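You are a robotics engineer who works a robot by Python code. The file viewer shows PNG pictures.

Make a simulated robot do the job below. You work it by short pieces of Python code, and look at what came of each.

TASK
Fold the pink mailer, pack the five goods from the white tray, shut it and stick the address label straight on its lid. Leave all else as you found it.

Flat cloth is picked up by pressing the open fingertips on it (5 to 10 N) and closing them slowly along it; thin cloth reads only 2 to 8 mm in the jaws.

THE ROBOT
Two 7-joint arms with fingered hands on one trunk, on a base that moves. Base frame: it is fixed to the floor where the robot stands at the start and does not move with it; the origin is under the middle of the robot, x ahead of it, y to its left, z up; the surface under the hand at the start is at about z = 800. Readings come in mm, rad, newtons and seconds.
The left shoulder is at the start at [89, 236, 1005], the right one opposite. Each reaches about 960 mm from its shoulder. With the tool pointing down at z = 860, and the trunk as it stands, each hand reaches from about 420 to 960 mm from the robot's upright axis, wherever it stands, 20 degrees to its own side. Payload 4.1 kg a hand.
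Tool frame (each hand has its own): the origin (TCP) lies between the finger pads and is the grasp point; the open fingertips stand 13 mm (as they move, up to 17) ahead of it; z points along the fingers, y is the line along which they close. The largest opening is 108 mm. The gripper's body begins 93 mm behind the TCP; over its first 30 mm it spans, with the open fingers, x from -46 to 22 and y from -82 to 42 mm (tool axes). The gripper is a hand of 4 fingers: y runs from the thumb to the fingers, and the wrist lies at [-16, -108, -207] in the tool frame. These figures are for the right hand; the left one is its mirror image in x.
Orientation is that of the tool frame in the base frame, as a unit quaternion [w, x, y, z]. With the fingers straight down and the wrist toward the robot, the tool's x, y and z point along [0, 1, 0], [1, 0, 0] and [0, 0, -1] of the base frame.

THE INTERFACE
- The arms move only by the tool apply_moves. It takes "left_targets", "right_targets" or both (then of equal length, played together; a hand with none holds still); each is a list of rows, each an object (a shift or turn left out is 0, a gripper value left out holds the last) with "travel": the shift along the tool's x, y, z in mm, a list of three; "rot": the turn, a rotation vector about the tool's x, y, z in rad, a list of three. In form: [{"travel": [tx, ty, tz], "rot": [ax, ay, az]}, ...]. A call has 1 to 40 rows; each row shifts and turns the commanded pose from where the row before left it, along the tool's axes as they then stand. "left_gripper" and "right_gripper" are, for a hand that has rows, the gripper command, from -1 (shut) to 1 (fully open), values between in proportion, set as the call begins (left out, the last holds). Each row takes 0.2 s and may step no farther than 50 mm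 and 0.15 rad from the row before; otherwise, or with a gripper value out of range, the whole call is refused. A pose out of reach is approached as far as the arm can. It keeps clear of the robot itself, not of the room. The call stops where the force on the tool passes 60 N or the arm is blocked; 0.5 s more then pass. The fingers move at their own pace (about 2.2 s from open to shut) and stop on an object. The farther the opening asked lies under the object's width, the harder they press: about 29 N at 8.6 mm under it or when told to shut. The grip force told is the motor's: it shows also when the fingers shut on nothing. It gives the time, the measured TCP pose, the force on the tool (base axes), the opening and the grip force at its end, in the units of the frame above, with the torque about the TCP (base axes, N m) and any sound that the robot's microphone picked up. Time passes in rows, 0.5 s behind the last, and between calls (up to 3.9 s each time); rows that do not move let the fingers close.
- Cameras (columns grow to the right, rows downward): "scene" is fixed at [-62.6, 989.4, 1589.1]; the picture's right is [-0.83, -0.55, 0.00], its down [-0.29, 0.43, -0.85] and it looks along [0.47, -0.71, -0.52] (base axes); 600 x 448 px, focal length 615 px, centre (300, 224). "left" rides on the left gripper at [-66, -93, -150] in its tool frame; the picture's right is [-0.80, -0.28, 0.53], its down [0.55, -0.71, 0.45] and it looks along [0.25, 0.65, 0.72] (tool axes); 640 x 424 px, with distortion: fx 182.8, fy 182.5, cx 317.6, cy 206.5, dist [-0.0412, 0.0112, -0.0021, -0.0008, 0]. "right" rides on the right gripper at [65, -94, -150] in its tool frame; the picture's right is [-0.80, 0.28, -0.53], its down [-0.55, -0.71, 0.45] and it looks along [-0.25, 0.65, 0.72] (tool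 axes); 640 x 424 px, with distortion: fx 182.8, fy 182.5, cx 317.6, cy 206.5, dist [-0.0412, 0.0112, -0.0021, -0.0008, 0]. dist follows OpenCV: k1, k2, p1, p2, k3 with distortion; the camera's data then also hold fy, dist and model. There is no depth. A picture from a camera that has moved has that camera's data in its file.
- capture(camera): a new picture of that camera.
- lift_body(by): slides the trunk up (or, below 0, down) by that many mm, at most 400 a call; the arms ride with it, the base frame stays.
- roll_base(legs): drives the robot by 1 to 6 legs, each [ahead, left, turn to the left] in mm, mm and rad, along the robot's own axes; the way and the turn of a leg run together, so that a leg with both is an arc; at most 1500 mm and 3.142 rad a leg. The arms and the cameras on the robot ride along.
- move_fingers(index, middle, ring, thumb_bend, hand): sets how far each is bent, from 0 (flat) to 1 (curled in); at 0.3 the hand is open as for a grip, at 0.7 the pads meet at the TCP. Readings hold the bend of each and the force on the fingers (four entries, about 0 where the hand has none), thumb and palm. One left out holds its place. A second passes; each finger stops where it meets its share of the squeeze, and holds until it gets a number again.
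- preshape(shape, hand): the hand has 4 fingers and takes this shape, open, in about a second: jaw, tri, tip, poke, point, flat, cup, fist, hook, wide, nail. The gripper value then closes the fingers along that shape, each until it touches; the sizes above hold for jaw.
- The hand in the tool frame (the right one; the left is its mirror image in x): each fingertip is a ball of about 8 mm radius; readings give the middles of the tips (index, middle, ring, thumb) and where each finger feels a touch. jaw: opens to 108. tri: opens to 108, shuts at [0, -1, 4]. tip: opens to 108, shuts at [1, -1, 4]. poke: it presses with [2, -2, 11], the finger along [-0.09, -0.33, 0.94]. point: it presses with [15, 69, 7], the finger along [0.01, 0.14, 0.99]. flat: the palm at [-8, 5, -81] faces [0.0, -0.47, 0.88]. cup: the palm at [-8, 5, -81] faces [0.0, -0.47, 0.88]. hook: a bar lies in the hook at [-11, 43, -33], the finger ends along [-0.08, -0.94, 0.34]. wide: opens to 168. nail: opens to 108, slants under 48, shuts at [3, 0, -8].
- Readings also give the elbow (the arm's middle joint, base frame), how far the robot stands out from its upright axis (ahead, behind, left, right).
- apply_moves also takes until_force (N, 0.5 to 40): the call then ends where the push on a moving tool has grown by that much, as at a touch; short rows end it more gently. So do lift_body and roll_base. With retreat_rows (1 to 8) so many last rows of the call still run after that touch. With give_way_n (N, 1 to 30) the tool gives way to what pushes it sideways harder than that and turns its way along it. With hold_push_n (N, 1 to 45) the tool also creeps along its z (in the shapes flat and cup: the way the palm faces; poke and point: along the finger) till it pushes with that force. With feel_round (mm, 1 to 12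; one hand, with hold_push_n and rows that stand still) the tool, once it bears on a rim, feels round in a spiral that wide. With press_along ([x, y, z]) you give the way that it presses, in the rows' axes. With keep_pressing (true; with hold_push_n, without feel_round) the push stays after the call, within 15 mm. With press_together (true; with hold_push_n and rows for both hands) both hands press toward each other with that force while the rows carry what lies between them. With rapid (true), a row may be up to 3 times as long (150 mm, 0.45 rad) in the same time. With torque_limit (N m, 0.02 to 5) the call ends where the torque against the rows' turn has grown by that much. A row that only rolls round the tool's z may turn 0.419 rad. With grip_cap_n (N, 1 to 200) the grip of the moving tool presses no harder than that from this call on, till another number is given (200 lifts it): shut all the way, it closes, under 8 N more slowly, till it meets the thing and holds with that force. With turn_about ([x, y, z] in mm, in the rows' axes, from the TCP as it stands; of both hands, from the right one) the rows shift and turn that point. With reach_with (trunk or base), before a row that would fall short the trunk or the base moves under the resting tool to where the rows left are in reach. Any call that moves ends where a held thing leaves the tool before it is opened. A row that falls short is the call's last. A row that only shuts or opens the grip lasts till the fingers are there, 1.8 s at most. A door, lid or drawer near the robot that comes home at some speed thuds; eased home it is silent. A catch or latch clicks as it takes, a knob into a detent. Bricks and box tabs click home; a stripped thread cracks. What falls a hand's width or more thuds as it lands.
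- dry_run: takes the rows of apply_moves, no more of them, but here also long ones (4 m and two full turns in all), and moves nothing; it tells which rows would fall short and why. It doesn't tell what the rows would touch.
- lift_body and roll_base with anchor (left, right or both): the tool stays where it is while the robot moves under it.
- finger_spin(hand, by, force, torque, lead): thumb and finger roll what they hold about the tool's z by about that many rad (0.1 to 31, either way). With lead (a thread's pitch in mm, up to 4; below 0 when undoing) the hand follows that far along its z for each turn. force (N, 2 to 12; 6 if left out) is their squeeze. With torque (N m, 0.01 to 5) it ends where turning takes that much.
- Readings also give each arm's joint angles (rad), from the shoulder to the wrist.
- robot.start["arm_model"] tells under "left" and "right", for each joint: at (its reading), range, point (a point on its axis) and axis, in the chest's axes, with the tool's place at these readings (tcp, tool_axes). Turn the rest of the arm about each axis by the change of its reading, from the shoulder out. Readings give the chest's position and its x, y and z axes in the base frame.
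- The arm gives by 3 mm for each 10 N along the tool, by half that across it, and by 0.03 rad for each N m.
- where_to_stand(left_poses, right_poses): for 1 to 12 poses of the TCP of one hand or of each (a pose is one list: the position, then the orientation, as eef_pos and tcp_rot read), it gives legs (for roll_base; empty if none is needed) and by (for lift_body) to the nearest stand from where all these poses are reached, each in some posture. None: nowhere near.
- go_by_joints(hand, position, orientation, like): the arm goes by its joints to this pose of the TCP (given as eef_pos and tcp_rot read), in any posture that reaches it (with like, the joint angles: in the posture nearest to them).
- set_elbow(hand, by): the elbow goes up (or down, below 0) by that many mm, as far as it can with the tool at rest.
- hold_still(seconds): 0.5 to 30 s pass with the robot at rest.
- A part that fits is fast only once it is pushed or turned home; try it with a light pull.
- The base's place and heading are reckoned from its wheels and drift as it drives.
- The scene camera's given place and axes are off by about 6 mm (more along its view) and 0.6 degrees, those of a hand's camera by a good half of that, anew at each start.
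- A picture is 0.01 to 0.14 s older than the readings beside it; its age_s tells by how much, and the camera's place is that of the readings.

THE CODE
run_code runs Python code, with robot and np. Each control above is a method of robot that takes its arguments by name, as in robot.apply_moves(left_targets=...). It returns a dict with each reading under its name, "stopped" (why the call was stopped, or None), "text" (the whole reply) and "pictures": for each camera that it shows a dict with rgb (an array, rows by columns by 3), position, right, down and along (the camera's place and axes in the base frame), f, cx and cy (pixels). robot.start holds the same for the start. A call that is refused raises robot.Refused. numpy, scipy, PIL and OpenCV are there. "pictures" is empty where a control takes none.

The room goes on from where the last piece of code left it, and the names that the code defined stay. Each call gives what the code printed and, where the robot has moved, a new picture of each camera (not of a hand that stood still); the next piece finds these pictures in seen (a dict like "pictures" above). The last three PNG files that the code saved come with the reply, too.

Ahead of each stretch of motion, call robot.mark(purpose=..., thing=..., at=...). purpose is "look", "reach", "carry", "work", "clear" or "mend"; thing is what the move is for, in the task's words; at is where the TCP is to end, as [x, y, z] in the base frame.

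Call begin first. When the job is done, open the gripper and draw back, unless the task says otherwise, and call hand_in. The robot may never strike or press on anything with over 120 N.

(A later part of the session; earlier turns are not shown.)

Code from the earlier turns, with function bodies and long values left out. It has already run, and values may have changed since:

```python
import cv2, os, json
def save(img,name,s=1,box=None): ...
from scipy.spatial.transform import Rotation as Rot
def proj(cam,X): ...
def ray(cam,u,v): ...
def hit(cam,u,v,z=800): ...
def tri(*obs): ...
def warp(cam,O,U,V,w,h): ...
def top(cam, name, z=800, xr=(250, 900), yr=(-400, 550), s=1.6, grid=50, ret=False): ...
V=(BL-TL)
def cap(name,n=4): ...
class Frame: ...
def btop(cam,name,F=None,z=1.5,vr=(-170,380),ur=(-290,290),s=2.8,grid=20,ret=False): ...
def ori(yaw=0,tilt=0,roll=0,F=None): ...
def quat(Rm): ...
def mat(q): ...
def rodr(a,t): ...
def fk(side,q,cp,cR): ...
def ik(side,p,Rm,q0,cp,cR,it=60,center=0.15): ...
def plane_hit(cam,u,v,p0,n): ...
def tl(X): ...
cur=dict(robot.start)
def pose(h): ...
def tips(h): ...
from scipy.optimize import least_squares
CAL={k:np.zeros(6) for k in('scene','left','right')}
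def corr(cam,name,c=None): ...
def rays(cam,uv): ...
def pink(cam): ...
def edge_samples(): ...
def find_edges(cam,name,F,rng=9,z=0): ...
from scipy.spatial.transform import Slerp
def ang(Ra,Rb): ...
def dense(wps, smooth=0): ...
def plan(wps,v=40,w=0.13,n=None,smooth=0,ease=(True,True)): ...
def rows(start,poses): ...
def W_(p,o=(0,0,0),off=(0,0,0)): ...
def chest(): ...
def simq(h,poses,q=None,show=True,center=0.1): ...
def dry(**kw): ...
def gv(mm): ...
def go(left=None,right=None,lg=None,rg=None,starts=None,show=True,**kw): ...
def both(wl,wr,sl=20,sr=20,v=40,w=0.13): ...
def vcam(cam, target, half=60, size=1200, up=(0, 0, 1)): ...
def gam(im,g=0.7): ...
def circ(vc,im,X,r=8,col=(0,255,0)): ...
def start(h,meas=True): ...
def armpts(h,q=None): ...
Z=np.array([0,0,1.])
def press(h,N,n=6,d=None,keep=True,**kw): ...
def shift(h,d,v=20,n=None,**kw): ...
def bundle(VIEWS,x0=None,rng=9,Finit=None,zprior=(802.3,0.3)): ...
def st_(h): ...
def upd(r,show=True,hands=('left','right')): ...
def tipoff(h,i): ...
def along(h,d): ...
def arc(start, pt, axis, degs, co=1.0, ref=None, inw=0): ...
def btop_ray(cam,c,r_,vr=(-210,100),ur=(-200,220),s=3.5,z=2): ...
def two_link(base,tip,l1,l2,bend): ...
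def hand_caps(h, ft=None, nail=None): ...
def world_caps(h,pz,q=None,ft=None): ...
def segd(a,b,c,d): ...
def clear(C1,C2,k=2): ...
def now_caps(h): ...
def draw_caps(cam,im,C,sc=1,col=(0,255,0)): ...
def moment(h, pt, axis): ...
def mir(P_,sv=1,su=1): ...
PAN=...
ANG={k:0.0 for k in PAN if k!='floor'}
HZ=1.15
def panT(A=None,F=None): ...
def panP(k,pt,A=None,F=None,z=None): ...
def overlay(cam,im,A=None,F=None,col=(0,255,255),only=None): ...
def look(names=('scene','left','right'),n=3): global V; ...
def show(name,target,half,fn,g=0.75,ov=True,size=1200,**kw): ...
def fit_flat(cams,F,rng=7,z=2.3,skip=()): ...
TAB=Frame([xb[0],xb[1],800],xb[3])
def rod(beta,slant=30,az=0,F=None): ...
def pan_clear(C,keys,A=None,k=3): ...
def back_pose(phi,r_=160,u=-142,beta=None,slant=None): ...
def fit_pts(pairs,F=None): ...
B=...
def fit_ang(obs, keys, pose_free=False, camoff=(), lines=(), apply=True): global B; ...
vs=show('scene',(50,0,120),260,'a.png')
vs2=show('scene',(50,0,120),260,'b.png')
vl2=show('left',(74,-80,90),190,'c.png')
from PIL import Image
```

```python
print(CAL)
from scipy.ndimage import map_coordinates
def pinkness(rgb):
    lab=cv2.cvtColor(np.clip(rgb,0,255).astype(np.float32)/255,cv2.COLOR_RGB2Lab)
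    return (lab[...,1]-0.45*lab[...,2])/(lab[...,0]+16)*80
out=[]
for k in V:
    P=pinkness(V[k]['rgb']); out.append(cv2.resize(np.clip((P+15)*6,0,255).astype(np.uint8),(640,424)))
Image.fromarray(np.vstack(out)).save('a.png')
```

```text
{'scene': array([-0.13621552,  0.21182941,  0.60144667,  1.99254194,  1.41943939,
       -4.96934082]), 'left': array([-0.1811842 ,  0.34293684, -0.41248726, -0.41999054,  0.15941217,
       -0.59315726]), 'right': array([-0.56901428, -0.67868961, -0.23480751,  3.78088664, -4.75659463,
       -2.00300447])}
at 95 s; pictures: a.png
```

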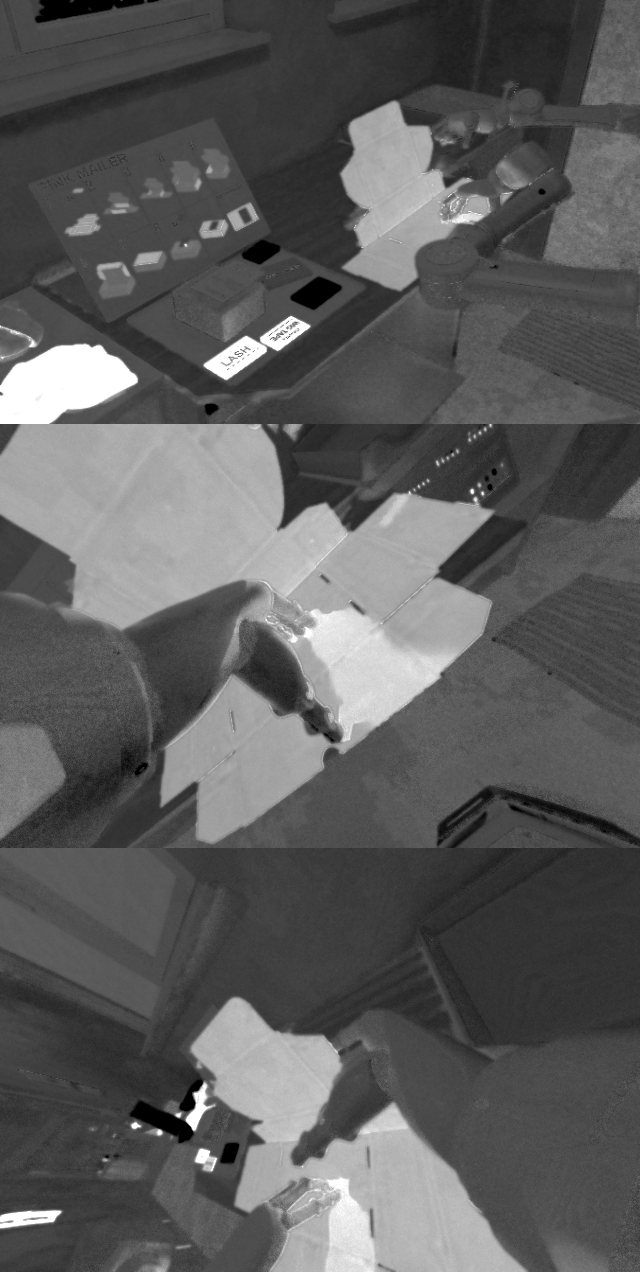

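```python
def robot_mask(cam,grow=4):
    H,W=cam['rgb'].shape[:2]; m=np.zeros((H,W),np.uint8)
    for h in('left','right'):
        for a,b,r_,n in now_caps(h):
            if n=='cam' and np.linalg.norm(a-cam['position'])<40: continue
            for X in np.linspace(a,b,9):
                d=X-cam['position']; D=np.linalg.norm(d)
                if D<r_+grow+3: continue
                e1=np.cross(d,[0.3,0.5,0.8]); e1/=np.linalg.norm(e1); e2=np.cross(d/D,e1); rr=(r_+grow)/np.sqrt(1-((r_+grow)/D)**2)
                ring=X+rr*(np.outer(np.cos(TH16),e1)+np.outer(np.sin(TH16),e2)); dd=ring-cam['position']; ok=(dd@cam['along'])/np.linalg.norm(dd,axis=1)>0.2
                if ok.sum()<3: continue
                uv=proj(cam,ring[ok]); cv2.fillConvexPoly(m,cv2.convexHull(np.clip(uv,-3000,3000).astype(np.int32)),1)
    return m
TH16=np.linspace(0,2*np.pi,16,endpoint=False)
def cam_adj(cam,c):
    M=np.stack([cam['right'],cam['down'],cam['along']],1); M2=M@Rot.from_rotvec(np.radians(c[:3])).as_matrix()
    o=dict(cam); o['position']=cam['position']+M@c[3:]; o['right'],o['down'],o['along']=M2.T; return o
def outline_samples(step=7):
    S=[]
    for k,v in PAN.items():
        P_=np.array(v[3],float); area=cv2.contourArea(P_.astype(np.float32),True)
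        for a,b in zip(P_,np.roll(P_,-1,0)):
            L=np.linalg.norm(b-a); t=(b-a)/L; nrm=np.array([t[1],-t[0]])*np.sign(area)
            n=max(1,int(L/step))
            for s in (np.arange(n)+0.5)/n: S.append((k,a+(b-a)*s,t,nrm))
    return S
def autofit(keys,names=None,pose_free=True,iters=(8,5,3,2),thr=9,apply=True,sig=(0.35,1.5),tilt=False,fn=None,only=None,prior=0.01):
    global B
    names=names or list(V); S=outline_samples(); 
    if only: S=[s for s in S if s[0] in only]
    Pk={n:cv2.GaussianBlur(pinkness(V[n]['rgb']),(0,0),0.5) for n in names}; RM={n:robot_mask(V[n]) for n in names}
    nk=len(keys); x=np.r_[[ANG[k] for k in keys],np.zeros(6+6*len(names))]; x0=x.copy()
    def unpack(x):
        A=dict(ANG); A.update(zip(keys,x[:nk])); F=Frame(B.P(x[nk],x[nk+1],0),B.yaw+x[nk+2])
        if tilt: F.o=F.o+Z*x[nk+3]; F.R=F.R@Rot.from_rotvec(np.radians([x[nk+4],x[nk+5],0])).as_matrix()
        return A,F,{n:cam_adj(V[n],x[nk+6+6*i:nk+12+6*i]) for i,n in enumerate(names)}
    ks=np.array([s[0] for s in S]); p2=np.array([s[1] for s in S]); t2=np.array([s[2] for s in S]); n2=np.array([s[3] for s in S])
    def world(T,idx,zz,p=None):
        X=np.zeros((len(idx),3)); p=p2 if p is None else p
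        for k in set(ks[idx]):
            m=ks[idx]==k; X[m]=np.c_[p[idx][m],zz[m]]@T[k][0].T+T[k][1]
        return X
    for rad in iters:
        A,F,C=unpack(x); T=panT(A,F); M=[]
        for n in names:
            cam=C[n]; H,W=Pk[n].shape; um=np.zeros((H*2,W*2),np.uint8); side={}
            for k,v in PAN.items():
                side[k]=2*HZ if (cam['position']-T[k][1])@T[k][0][:,2]>0 else 0
                P_=np.array(v[3]+[v[3][0]],float); P_=np.vstack([np.linspace(a,b,10) for a,b in zip(P_[:-1],P_[1:])])
                X=np.c_[P_,np.full(len(P_),HZ)]@T[k][0].T+T[k][1]; dd=X-cam['position']; ok=(dd@cam['along'])/np.linalg.norm(dd,axis=1)>0.2
                if ok.sum()>2: cv2.fillPoly(um,[np.clip(proj(cam,X[ok])*2+0.5,-4000,4000).astype(np.int32)],1)
            um=cv2.morphologyEx(um,cv2.MORPH_CLOSE,np.ones((9,9),np.uint8))
            idx=np.arange(len(S)); zz=np.array([side[k] for k in ks]); X=world(T,idx,zz); uv=proj(cam,X)
            tt=proj(cam,world(T,idx,zz,p2+t2))-uv; nn=proj(cam,world(T,idx,zz,p2+n2))-uv
            N=np.c_[tt[:,1],-tt[:,0]]/(np.linalg.norm(tt,axis=1)[:,None]+1e-9); N*=np.sign((N*nn).sum(1))[:,None]
            dd=X-cam['position']; ok=((dd@cam['along'])/np.linalg.norm(dd,axis=1)>0.35)&(uv[:,0]>6)&(uv[:,0]<W-7)&(uv[:,1]>6)&(uv[:,1]<H-7)
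            ss=np.arange(-rad-2,rad+2.01,0.25)
            for i in np.where(ok)[0]:
                o=((uv[i]+N[i]*3)*2+0.5).astype(int)
                if um[o[1],o[0]] or RM[n][int(uv[i,1]),int(uv[i,0])]: continue
                q=uv[i]+ss[:,None]*N[i]; pr=map_coordinates(Pk[n],[q[:,1],q[:,0]],order=1,mode='nearest')
                c=np.where((pr[8:-9]>thr)&(pr[9:-8]<=thr))[0]+8
                if len(c)==0: continue
                j=c[np.argmin(np.abs(ss[c]))]; hi,lo=min(pr[j-8],22),pr[j+8]
                if hi-lo<9: continue
                mid=(hi+lo)/2; jj=j-8+np.argmax(pr[j-8:j+9]<mid); jj=max(jj,1); s_=ss[jj-1]+0.25*np.clip((pr[jj-1]-mid)/(pr[jj-1]-pr[jj]+1e-9),0,1)
                M.append((n,i,zz[i],uv[i]+N[i]*s_,N[i]))
        G={n:[m for m in M if m[0]==n] for n in names}
        G={n:(np.array([m[1] for m in g]),np.array([m[2] for m in g]),np.array([m[3] for m in g]),np.array([m[4] for m in g])) for n,g in G.items() if g}
        def res(x):
            A,F,C=unpack(x); T=panT(A,F); o=[]
            for n,(idx,zz,q,N) in G.items(): o.append(((proj(C[n],world(T,idx,zz))-q)*N).sum(1))
            r_=np.concatenate(o); r_=r_/np.sqrt(np.sqrt(1+(r_/0.7)**2)) if rad>3 else r_/(1+(r_/0.7)**2)**0.35
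            cs=x[nk+6:].reshape(-1,6); w=np.array([1/sig[0]]*3+[1/sig[1]]*3)*1.5
            return np.r_[r_,(x[:nk]-x0[:nk])*prior,x[nk:nk+3]*(0.03 if pose_free else 30),x[nk+3:nk+6]*0.03,np.concatenate([c*w*(2 if n=='scene' else 1) for c,n in zip(cs,names)])]
        s=least_squares(res,x,max_nfev=12); x=s.x
    A,F,C=unpack(x); sd=np.sqrt(np.diag(np.linalg.inv(s.jac.T@s.jac)))
    print({k:(round(float(A[k]),1),round(float(sd[i]),1)) for i,k in enumerate(keys)},'pose',np.round(x[nk:nk+3+3*tilt],1),'n',{n:len(g[0]) for n,g in G.items()},'med',round(float(np.median(np.abs(s.fun[:len(M)]))),2))
    print('  cams',{n:np.round(x[nk+6+6*i:nk+12+6*i],1).tolist() for i,n in enumerate(names)})
    if apply:
        ANG.update({k:float(v) for k,v in A.items()}); 
        if pose_free: B=F
    global VF; VF=C
    return A,F,C,G
def showf(name,target,half,fn,g=0.75,size=1200,ov=True,**kw):
    vc=vcam(VF[name],B.P(target),half,size); im=gam(vc['rgb'],g).copy()
    if ov: overlay(vc,im,**kw)
    if fn: save(im,fn)
    vc['im']=im; return vc
ANG.update(back=67,lid=2,dustR=1)
A,F,C,G=autofit(['back','lid','tuck','dustR','dustL','eBL','eBR','front'])
print(TAB.inv(B.o),B.yaw-TAB.yaw)
va=showf('scene',(60,0,80),300,'a.png'); vb=showf('left',(20,-110,30),230,'b.png'); vc_=showf('right',(130,60,110),260,'c.png')
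```

```text
{'back': (61.9, 1.1), 'lid': (8.6, 1.5), 'tuck': (-0.2, 1.2), 'dustR': (14.5, 1.1), 'dustL': (4.0, 0.9), 'eBL': (1.6, 1.0), 'eBR': (1.9, 1.6), 'front': (0.8, 1.1)} pose [-1.9  1.1  1. ] n {'scene': 160, 'left': 103, 'right': 125} med 0.28
  cams {'scene': [-0.1, -0.0, -0.0, -0.1, 0.1, -0.2], 'left': [0.1, -0.0, 0.2, -0.0, -0.3, 0.5], 'right': [-0.1, 0.0, -0.3, 0.3, -0.1, -0.7]}
[-103.21354216    0.54664482    0.        ] 1.8687838382085804
at 95 s; pictures: a.png, b.png, c.png
```

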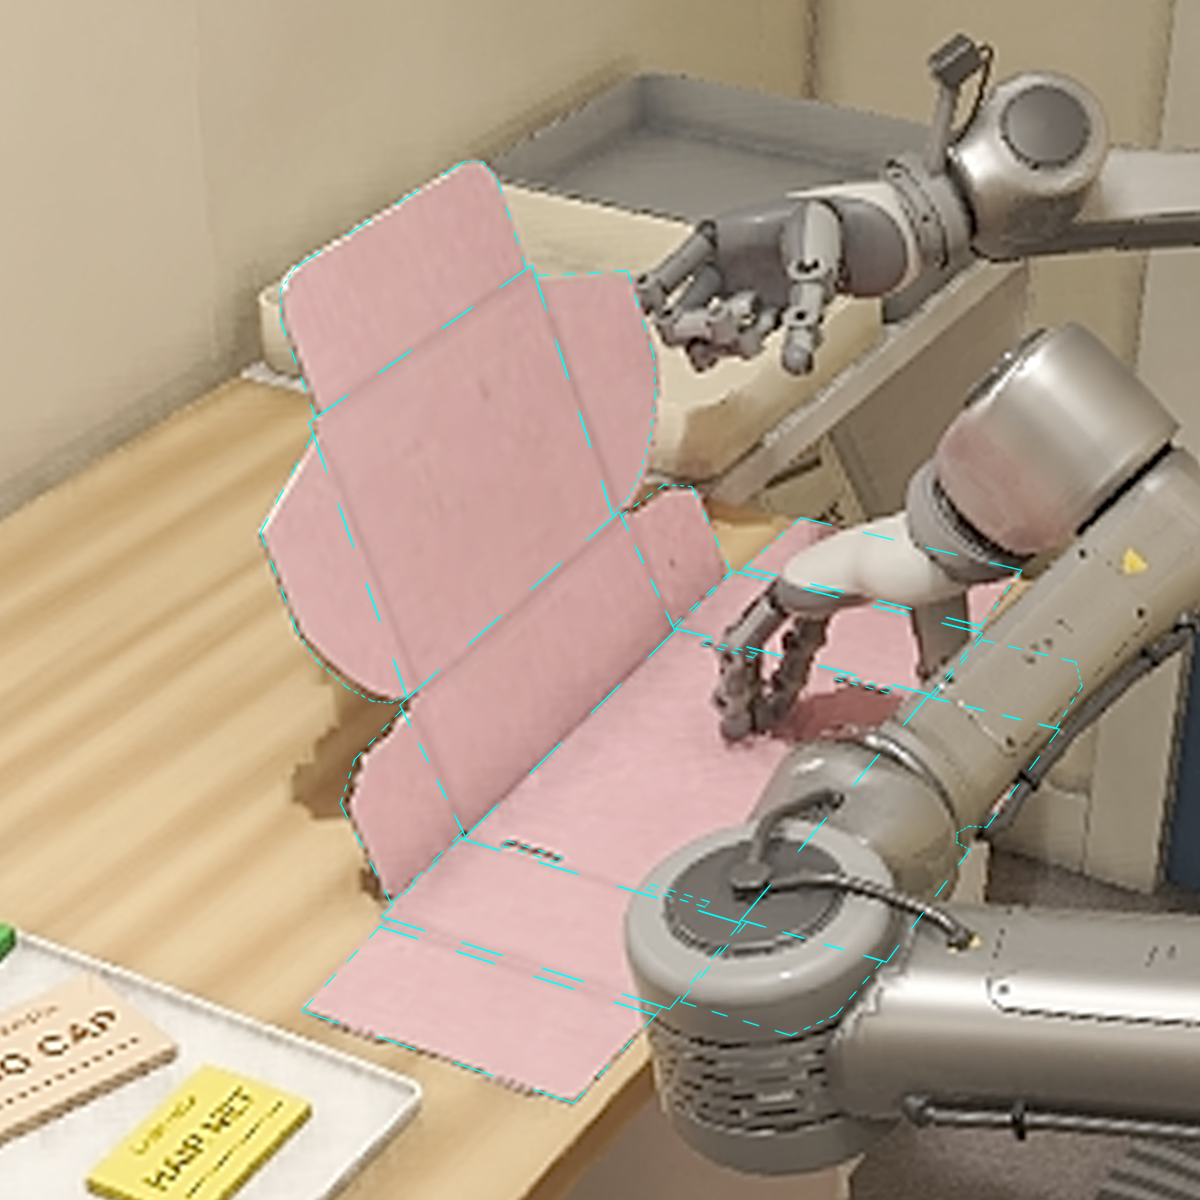

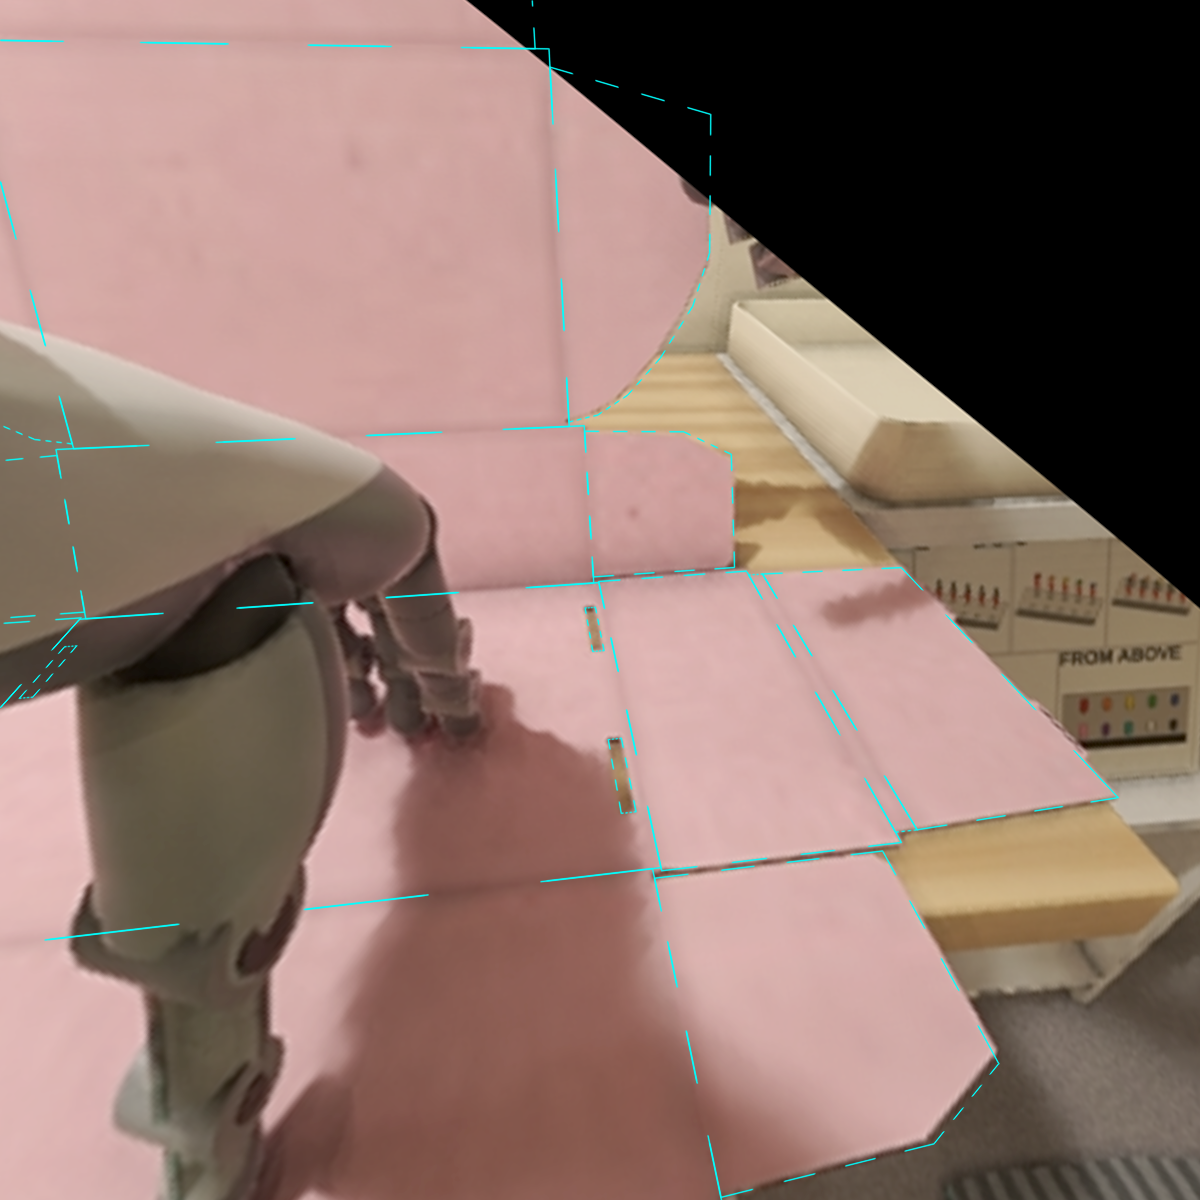

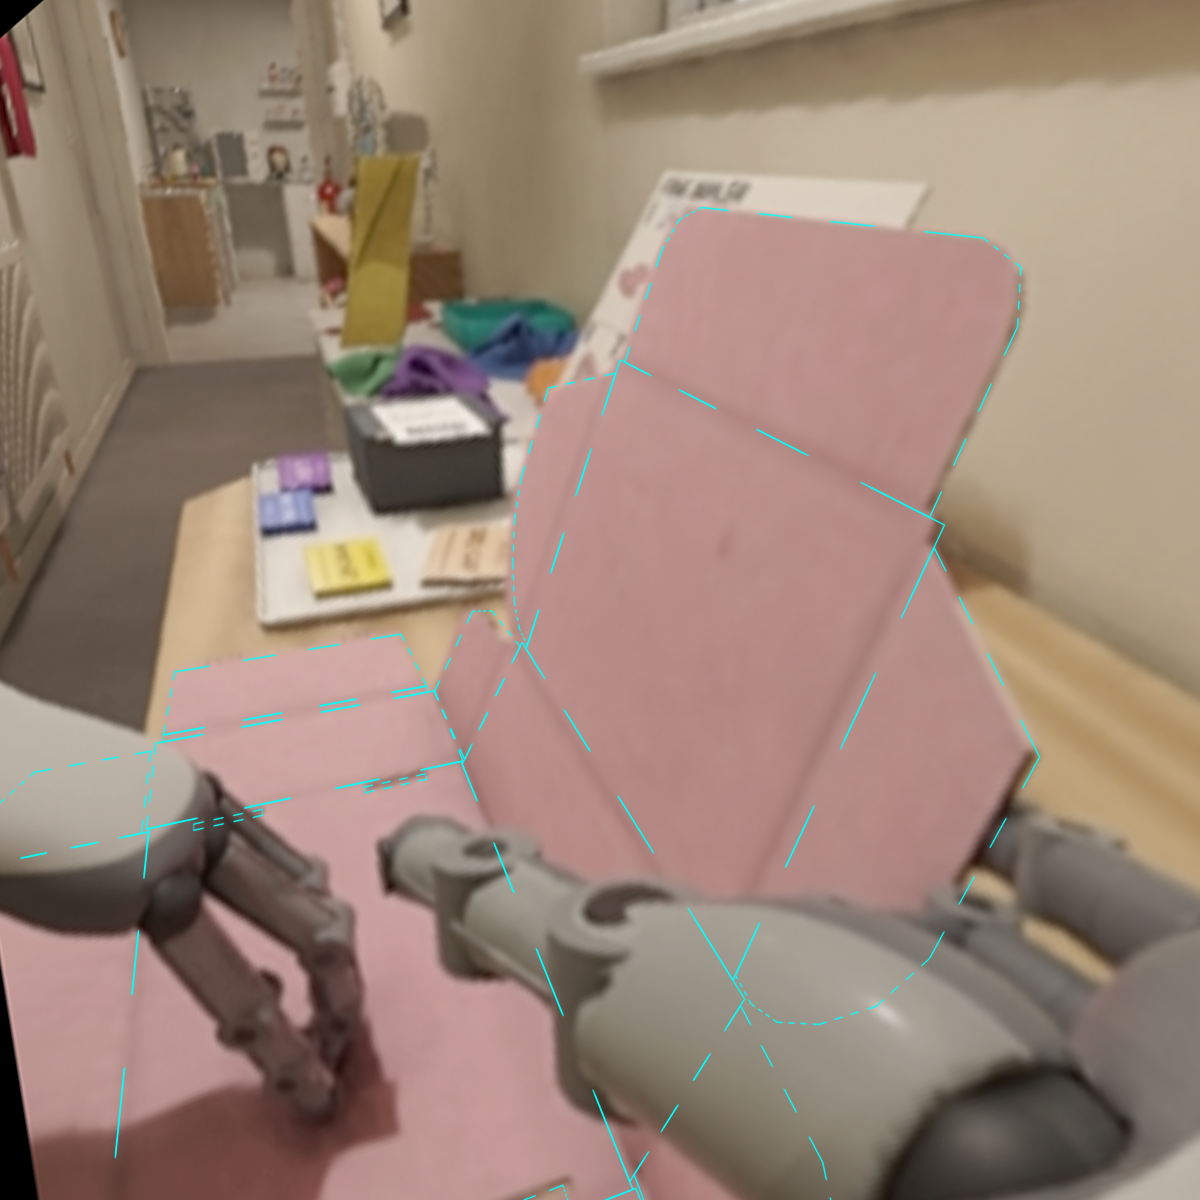

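```python
print(pan_clear(now_caps('right'),['dustR','lid'],k=6))
r=robot.hold_still(seconds=2); print(r['text']); upd(r,False)
```

```text
[(4, 'idx3', 'dustR'), (6, 'idx2', 'dustR'), (8, 'mid1', 'dustR'), (10, 'idx1', 'dustR'), (10, 'mid2', 'dustR'), (16, 'ring1', 'dustR')]
time: 96.9
left_eef_pos: [309.8, -196.2, 818.1]
left_tcp_rot: [-0.018, 0.792, 0.61, -0.008]
left_contact_force: [-1.7, 1.0, 23.0]
left_mean force: [-1.48, 1.11, 22.87]
left_still pressing with: 22
left_torque: [-0.12, -1.46, 0.06]
left_gripper_width: 105.6
left_gripper_force: 0.1
left_shape: jaw
left_bend: [0.3, 0.3, 0.3, 0.31]
left_finger forces: [0.1, 23.5, 0.0, 0.0, 0.0, 0.1]
left_fingertips: [[-8.6, 61.2, 3.5], [10.3, 62.1, 4.3], [28.3, 63.2, 1.0], [7.1, -60.8, 1.8]]
left_touch: [-, [9.5, 64.5, 12.5], -, -]
left_joint angles: [1.328, 0.44, -1.136, 2.065, 0.833, -1.733, 1.485]
left_elbow: [220.7, 177.1, 940.9]
right_eef_pos: [455.8, -314.3, 961.1]
right_tcp_rot: [-0.462, 0.642, 0.465, 0.399]
right_contact_force: [0.7, -0.2, 0.2]
right_mean force: [0.39, -0.59, -0.04]
right_torque: [-0.02, -0.03, -0.02]
right_gripper_width: 104.2
right_gripper_force: 0.0
right_shape: nail
right_bend: [0.3, 0.93, 0.95, 0.31]
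right_finger forces: [0.7, 0.0, 0.1, 0.0, 0.0, 0.0]
right_fingertips: [[-0.1, 61.3, 2.0], [-8.7, -3.4, -50.9], [-27.4, -7.3, -60.2], [-7.1, -61.5, 2.8]]
right_touch: [[5.9, 42.8, -22.8], -, -, -]
right_joint angles: [0.995, 1.269, -0.932, 1.557, -0.859, 0.483, -2.374]
right_elbow: [40.1, -661.2, 981.7]
trunk travel left (down, up): [-501.0, 439.0]
robot x, y, heading: [-247.8, -99.7, -0.019]
stands out: [778.0, 289.0, 349.0, 629.0]
chest position: [-246.6, -98.7, 992.9]
chest axes: [[0.9999, -0.0171, -0.0017], [0.0171, 0.9999, 0.0012], [0.0017, -0.0012, 1.0]]
at 97 s; pictures: scene, right
```

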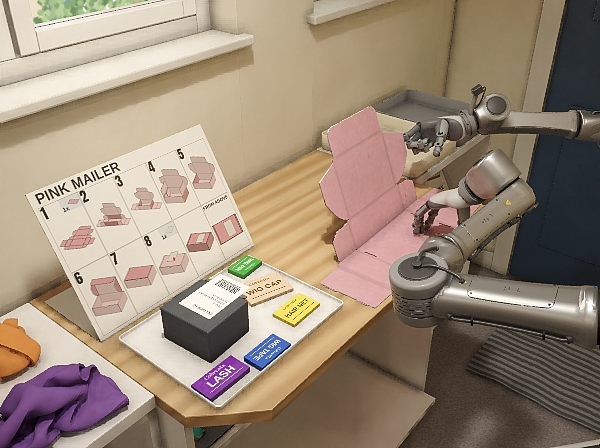

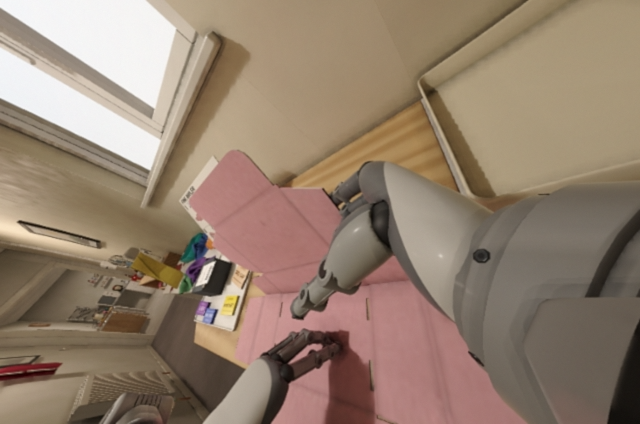

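```python
PTL=np.array([-15,69,-1.]); FT_POINT_L=[[-15,69,-1],[8.7,-3,-51],[27,-7,-60],[0,-15,-35]]
def hold_pose(v,u,z,o): return W_((v,u,z),o,PTL)
cur_l=pose('left')
for o in [(-90,10,0),(-80,10,15),(-70,15,10),(-70,15,0),(-60,20,0),(-60,15,-10),(-75,10,0)]:
    tgt=hold_pose(0,168,11,o); ps=plan([cur_l,(cur_l[0]+Z*25,cur_l[1]),(tgt[0]+Z*30,tgt[1]),tgt])
    out=simq('left',ps,show=False); q=out[-1][0]; C=world_caps('left',tgt,q,FT_POINT_L)
    w=[]
    for a in range(50,156,15):
        A_=dict(ANG,back=a,lid=15,dustL=4,front=a); w+=pan_clear(C,['dustL','eBL','lid','eFL'],A_,1)
    print(o,'err %.1f mg %.2f'%(max(x[1] for x in out),min(x[2] for x in out)),np.round(q,2),'elb',np.round(out[-1][3][3]),sorted(w)[:2],'wrist',np.round(B.inv(out[-1][3][5])))
ps=[back_pose(p,160,-140) for p in range(60,171,10)]
out=simq('right',ps)
for p,o,pz in zip(range(60,171,10),out,ps):
    C=world_caps('right',pz,o[0]); A_=dict(ANG,back=p-15,lid=16,dustR=22)
    print(p,round(o[1],1),round(o[2],2),np.round(o[0],2),pan_clear(C,['dustR','eBR','lid','tuck','outR','inR','eFR','front'],A_,3))
```

```text
(-90, 10, 0) err 0.0 mg 0.35 [ 1.11  0.96 -0.82  1.52  2.05 -1.27 -0.94] elb [142. 371. 955.] [(4, 'idx2', 'eBL'), (13, 'idx2', 'eBL')] wrist [ 31. 378. 183.]
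(-80, 10, 15) err 0.0 mg 0.32 [ 1.18  1.2  -1.1   1.89  1.89 -0.75 -0.77] elb [  94.  425. 1010.] [(-1, 'idx2', 'eFL'), (7, 'idx2', 'eFL')] wrist [-51. 373. 185.]
(-70, 15, 10) err 0.0 mg 0.30 [ 1.16  1.25 -1.15  1.97  1.82 -0.59 -0.55] elb [  78.  438. 1013.] [(1, 'idx2', 'eFL'), (8, 'idx2', 'eFL')] wrist [-73. 380. 167.]
(-70, 15, 0) err 0.0 mg 0.32 [ 1.06  1.17 -0.96  1.85  1.95 -0.8  -0.57] elb [ 88. 429. 979.] [(4, 'idx2', 'eFL'), (13, 'idx2', 'eFL')] wrist [-48. 390. 164.]
(-60, 20, 0) err 0.0 mg 0.27 [ 1.12  1.29 -1.18  2.02  1.78 -0.45 -0.3 ] elb [  65.  448. 1009.] [(4, 'idx2', 'eFL'), (11, 'idx1', 'eFL')] wrist [-92. 389. 144.]
(-60, 15, -10) err 0.0 mg 0.31 [ 1.03  1.2  -0.96  1.91  1.9  -0.74 -0.29] elb [ 78. 437. 976.] [(3, 'idx2', 'eBL'), (13, 'idx2', 'eBL')] wrist [-63. 391. 156.]
(-75, 10, 0) err 0.0 mg 0.34 [ 1.11  1.12 -0.94  1.78  1.96 -0.96 -0.62] elb [107. 413. 980.] [(4, 'idx2', 'eBL'), (14, 'idx2', 'eBL')] wrist [-24. 379. 183.]
right max err 0.0 min margin 0.41 q [ 0.01  1.02 -0.11  2.1  -1.38  0.52 -2.45] elbow [-156. -664.  789.] min elbow z 789
60 0.0 0.69 [ 1.06  1.18 -0.96  1.41 -0.89  0.59 -2.31] [(1, 'idx3', 'dustR'), (5, 'mid1', 'dustR'), (6, 'idx2', 'dustR')]
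70 0.0 0.67 [ 0.97  1.22 -0.86  1.51 -0.93  0.55 -2.33] [(1, 'idx3', 'dustR'), (5, 'mid1', 'dustR'), (7, 'idx2', 'dustR')]
80 0.0 0.64 [ 0.87  1.24 -0.75  1.61 -0.97  0.52 -2.36] [(1, 'idx3', 'dustR'), (5, 'mid1', 'dustR'), (7, 'mid2', 'dustR')]
90 0.0 0.6 [ 0.75  1.25 -0.63  1.7  -1.02  0.49 -2.4 ] [(1, 'idx3', 'dustR'), (5, 'mid1', 'dustR'), (7, 'mid2', 'dustR')]
100 0.0 0.55 [ 0.61  1.23 -0.48  1.78 -1.07  0.49 -2.45] [(1, 'idx3', 'dustR'), (5, 'mid1', 'dustR'), (6, 'mid2', 'dustR')]
110 0.0 0.61 [ 0.53  1.24 -0.41  1.86 -1.13  0.48 -2.39] [(1, 'idx3', 'dustR'), (5, 'mid1', 'dustR'), (6, 'mid2', 'dustR')]
120 0.0 0.58 [ 0.43  1.25 -0.34  1.93 -1.18  0.46 -2.35] [(1, 'idx3', 'dustR'), (4, 'mid1', 'dustR'), (6, 'mid2', 'dustR')]
130 0.0 0.51 [ 0.33  1.24 -0.28  2.   -1.23  0.46 -2.33] [(0, 'idx3', 'dustR'), (4, 'mid1', 'dustR'), (5, 'mid2', 'dustR')]
140 0.0 0.46 [ 0.24  1.22 -0.22  2.05 -1.28  0.45 -2.32] [(0, 'idx3', 'dustR'), (4, 'mid1', 'dustR'), (4, 'mid2', 'dustR')]
150 0.0 0.43 [ 0.15  1.17 -0.17  2.08 -1.32  0.46 -2.34] [(-1, 'idx3', 'dustR'), (4, 'mid2', 'dustR'), (5, 'mid1', 'dustR')]
160 0.0 0.41 [ 0.07  1.1  -0.14  2.1  -1.36  0.49 -2.39] [(-2, 'idx3', 'dustR'), (6, 'mid2', 'dustR'), (7, 'mid1', 'dustR')]
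170 0.0 0.42 [ 0.01  1.02 -0.11  2.1  -1.38  0.52 -2.45] [(-2, 'idx3', 'dustR'), (7, 'ring1', 'eFR'), (9, 'mid1', 'dustR')]
at 97 s; pictures: none, as the robot has not moved
```

```python
HO=(-80,20,0); hp=hold_pose(0,173,11,HO)
robot.mark(purpose='reach',thing='pink mailer',at=[float(a) for a in hp[0]])
l0=pose('left'); hov=(hp[0]+Z*38,hp[1])
mid=((l0[0]+hov[0])/2+Z*30,Slerp([0,1],Rot.from_matrix([l0[1],hov[1]]))(0.45).as_matrix())
pl=[l0]*2+plan([l0,(l0[0]+Z*22+B.R@[0,8,0],l0[1]),mid,hov],smooth=20)
pr=[back_pose(p,160,-141) for p in (62,52,46,44)]
simq('left',pl); dry(left=pl)
for pz in pl: print(np.round(B.inv(pz[0])),np.round(B.inv(pz[0]+pz[1]@tipoff('left',3))),end=' | ')
r=go(left=pl,right=pr,lg=50)
r=robot.preshape(shape='point',hand='left'); upd(r)
print(cur['left_fingertips'])
look(n=4); autofit(['back','lid','tuck','dustR','dustL','eBL','eBR','front']); print(pan_clear(now_caps('right'),['dustR','lid'],k=3))
va=showf('scene',(60,0,80),300,'a.png')
```

```text
left max err 0.0 min margin 0.32 q [ 1.03  1.09 -0.78  1.66  2.15 -1.04 -0.85] elbow [105. 412. 959.] min elbow z 959
every row is in reach
left fingertips at the last pose, as now bent (base frame): [[404.0, 15.0, 827.0], [423.0, 16.0, 825.0], [441.0, 18.0, 828.0], [406.0, 132.0, 788.0]]
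[-74. -37.  18.] [-132.  -19.   19.] | [-74. -37.  18.] [-132.  -19.   19.] | [-72. -28.  31.] [-130.   -9.   31.] | [-66.  -4.  42.] [-123.   20.   41.] | [-58.  25.  45.] [-110.   56.   41.] | [-49.  55.  47.] [-97.  92.  41.] | [-40.  84.  50.] [-84. 126.  41.] | [-32. 112.  49.] [-70. 159.  37.] | [-25. 138.  44.] [-56. 189.  30.] | [-18. 163.  39.] [-42. 217.  23.] | [-10. 189.  34.] [-28. 245.  16.] | [ -3. 215.  29.] [-13. 272.   9.] | [  1. 231.  26.] [ -4. 288.   4.] | [  4. 239.  24.] [  1. 296.   2.] | t 100.2 stopped: None | 
  left box [  1.7 236.9  19.4] F [-2.  -7.1 18.2] w 45.6 g 0.1 ff [0.0, 0.0, 0.1, 0.1, 17.8, 0.0]
  right box [ 143.5 -138.1  130.2] F [-0.  -1.  -0.1] w 103.8 g 0.0 ff [0.0, 0.1, 0.1, 0.0, 0.0, 0.0]
  tips [[-1.5, 204.3, 26.8], [-1.7, 254.6, 13.3]] touch [None, None, None, [-3.8, -19.8, 10.0]] [[-5.5, 251.1, 3.5]] mean [0. 0. 0.]
  tips [[197.8, -141.9, 104.3], [85.1, -130.2, 149.4]] touch None [] mean [0. 0. 0.]
   left rows 14 meas-aim [-1.9 -2.2 -5.1] deg 2.99
   right rows 14 meas-aim [-1.4 -0.2  0.4] deg 0.23
t 101.8 stopped: None | 
  left box [  2.6 240.5   9.8] F [1.1 0.1 0.1] w 0.0 g 0.1 ff [0.0, 0.0, 0.0, 0.1, 0.0, 0.1]
  right box [ 144.3 -136.6  131.2] F [ 0.3 -0.1  0.2] w 103.8 g 0.1 ff [0.0, 0.1, 0.0, 0.1, 0.1, 0.1]
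  tips [[0.3, 172.2, 35.7], [-1.8, 215.3, 50.9]] touch None [] mean [0. 0. 0.]
  tips [[198.5, -140.6, 105.2], [86.0, -128.6, 150.6]] touch None [] mean [0. 0. 0.]
[[-15.2, 71.4, -1.7], [10.5, -7.5, -56.3], [26.4, -9.9, -64.2], [-10.8, 36.1, -30.4]]
{'back': (47.4, 1.3), 'lid': (31.2, 2.7), 'tuck': (-41.2, 15.6), 'dustR': (-15.5, 3.1), 'dustL': (-8.8, 3.2), 'eBL': (-0.4, 1.1), 'eBR': (-0.4, 1.1), 'front': (0.4, 1.1)} pose [ 2.6 -0.9  1. ] n {'scene': 107, 'left': 91, 'right': 51} med 0.29
  cams {'scene': [0.0, 0.0, -0.0, -0.0, 0.0, -0.0], 'left': [-0.2, 0.1, 0.1, 0.2, 0.4, -0.0], 'right': [-0.0, 0.1, -0.1, 0.2, -0.2, -0.3]}
[(-2, 'mid2', 'dustR'), (5, 'mid1', 'dustR'), (6, 'mid3', 'dustR')]
at 102 s; pictures: scene, right, left, a.png
```

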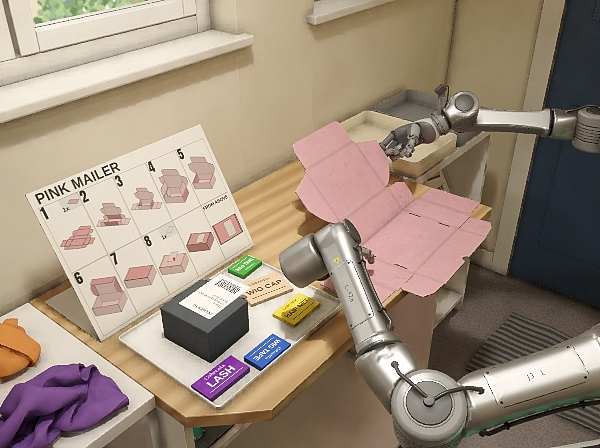

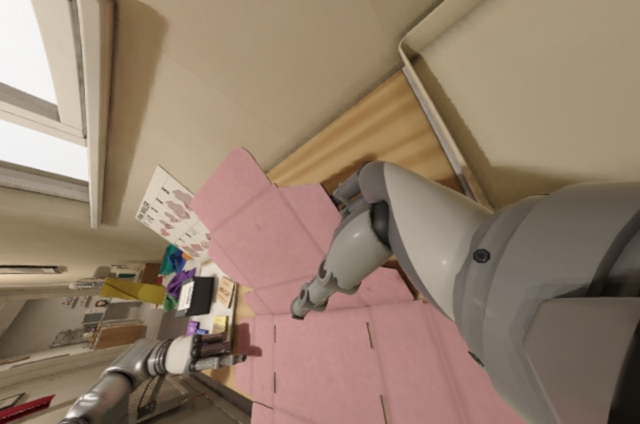

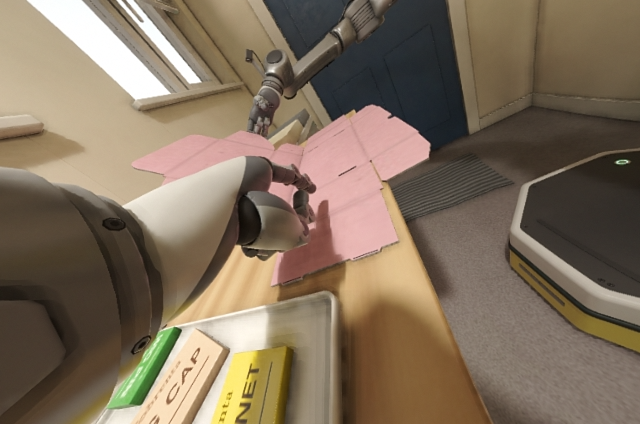

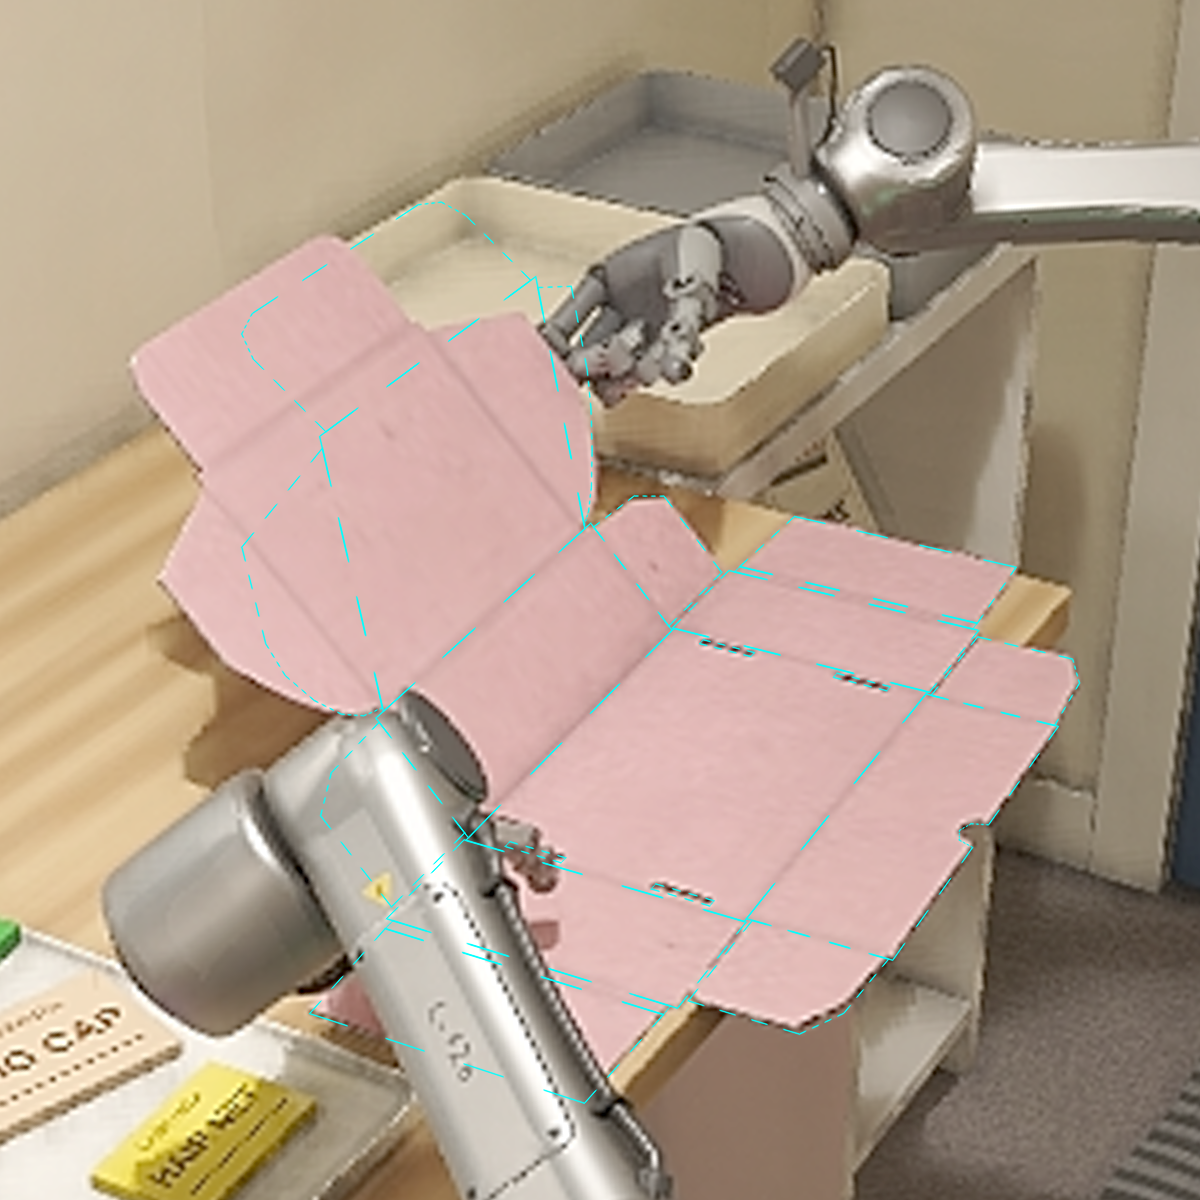

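```python
ANG.update(back=47,lid=0,tuck=0,dustR=2,dustL=2)
autofit(['back','lid','tuck','dustR','dustL','eBL','eBR','front']); print(pan_clear(now_caps('right'),['dustR','lid'],k=3)); print(TAB.inv(B.o),B.yaw-TAB.yaw)
va=showf('scene',(60,0,80),300,'a.png'); vb=showf('left',(20,0,30),330,'b.png'); vc_=showf('right',(130,60,80),300,'c.png')
```

```text
{'back': (44.1, 0.9), 'lid': (2.6, 1.2), 'tuck': (-0.4, 1.0), 'dustR': (10.4, 1.1), 'dustL': (0.6, 0.9), 'eBL': (1.2, 0.9), 'eBR': (1.9, 1.1), 'front': (0.8, 1.0)} pose [-0.8  0.7 -0.1] n {'scene': 172, 'left': 125, 'right': 119} med 0.24
  cams {'scene': [-0.0, 0.0, -0.0, -0.0, 0.0, -0.0], 'left': [-0.1, 0.1, 0.2, 0.7, 0.6, -0.5], 'right': [-0.1, -0.1, -0.1, 0.3, -1.0, -0.6]}
[(1, 'mid1', 'dustR'), (3, 'mid2', 'dustR'), (5, 'idx2', 'dustR')]
[-101.43717321    0.40303115    0.        ] 2.808399753298536
at 102 s; pictures: a.png, b.png, c.png
```

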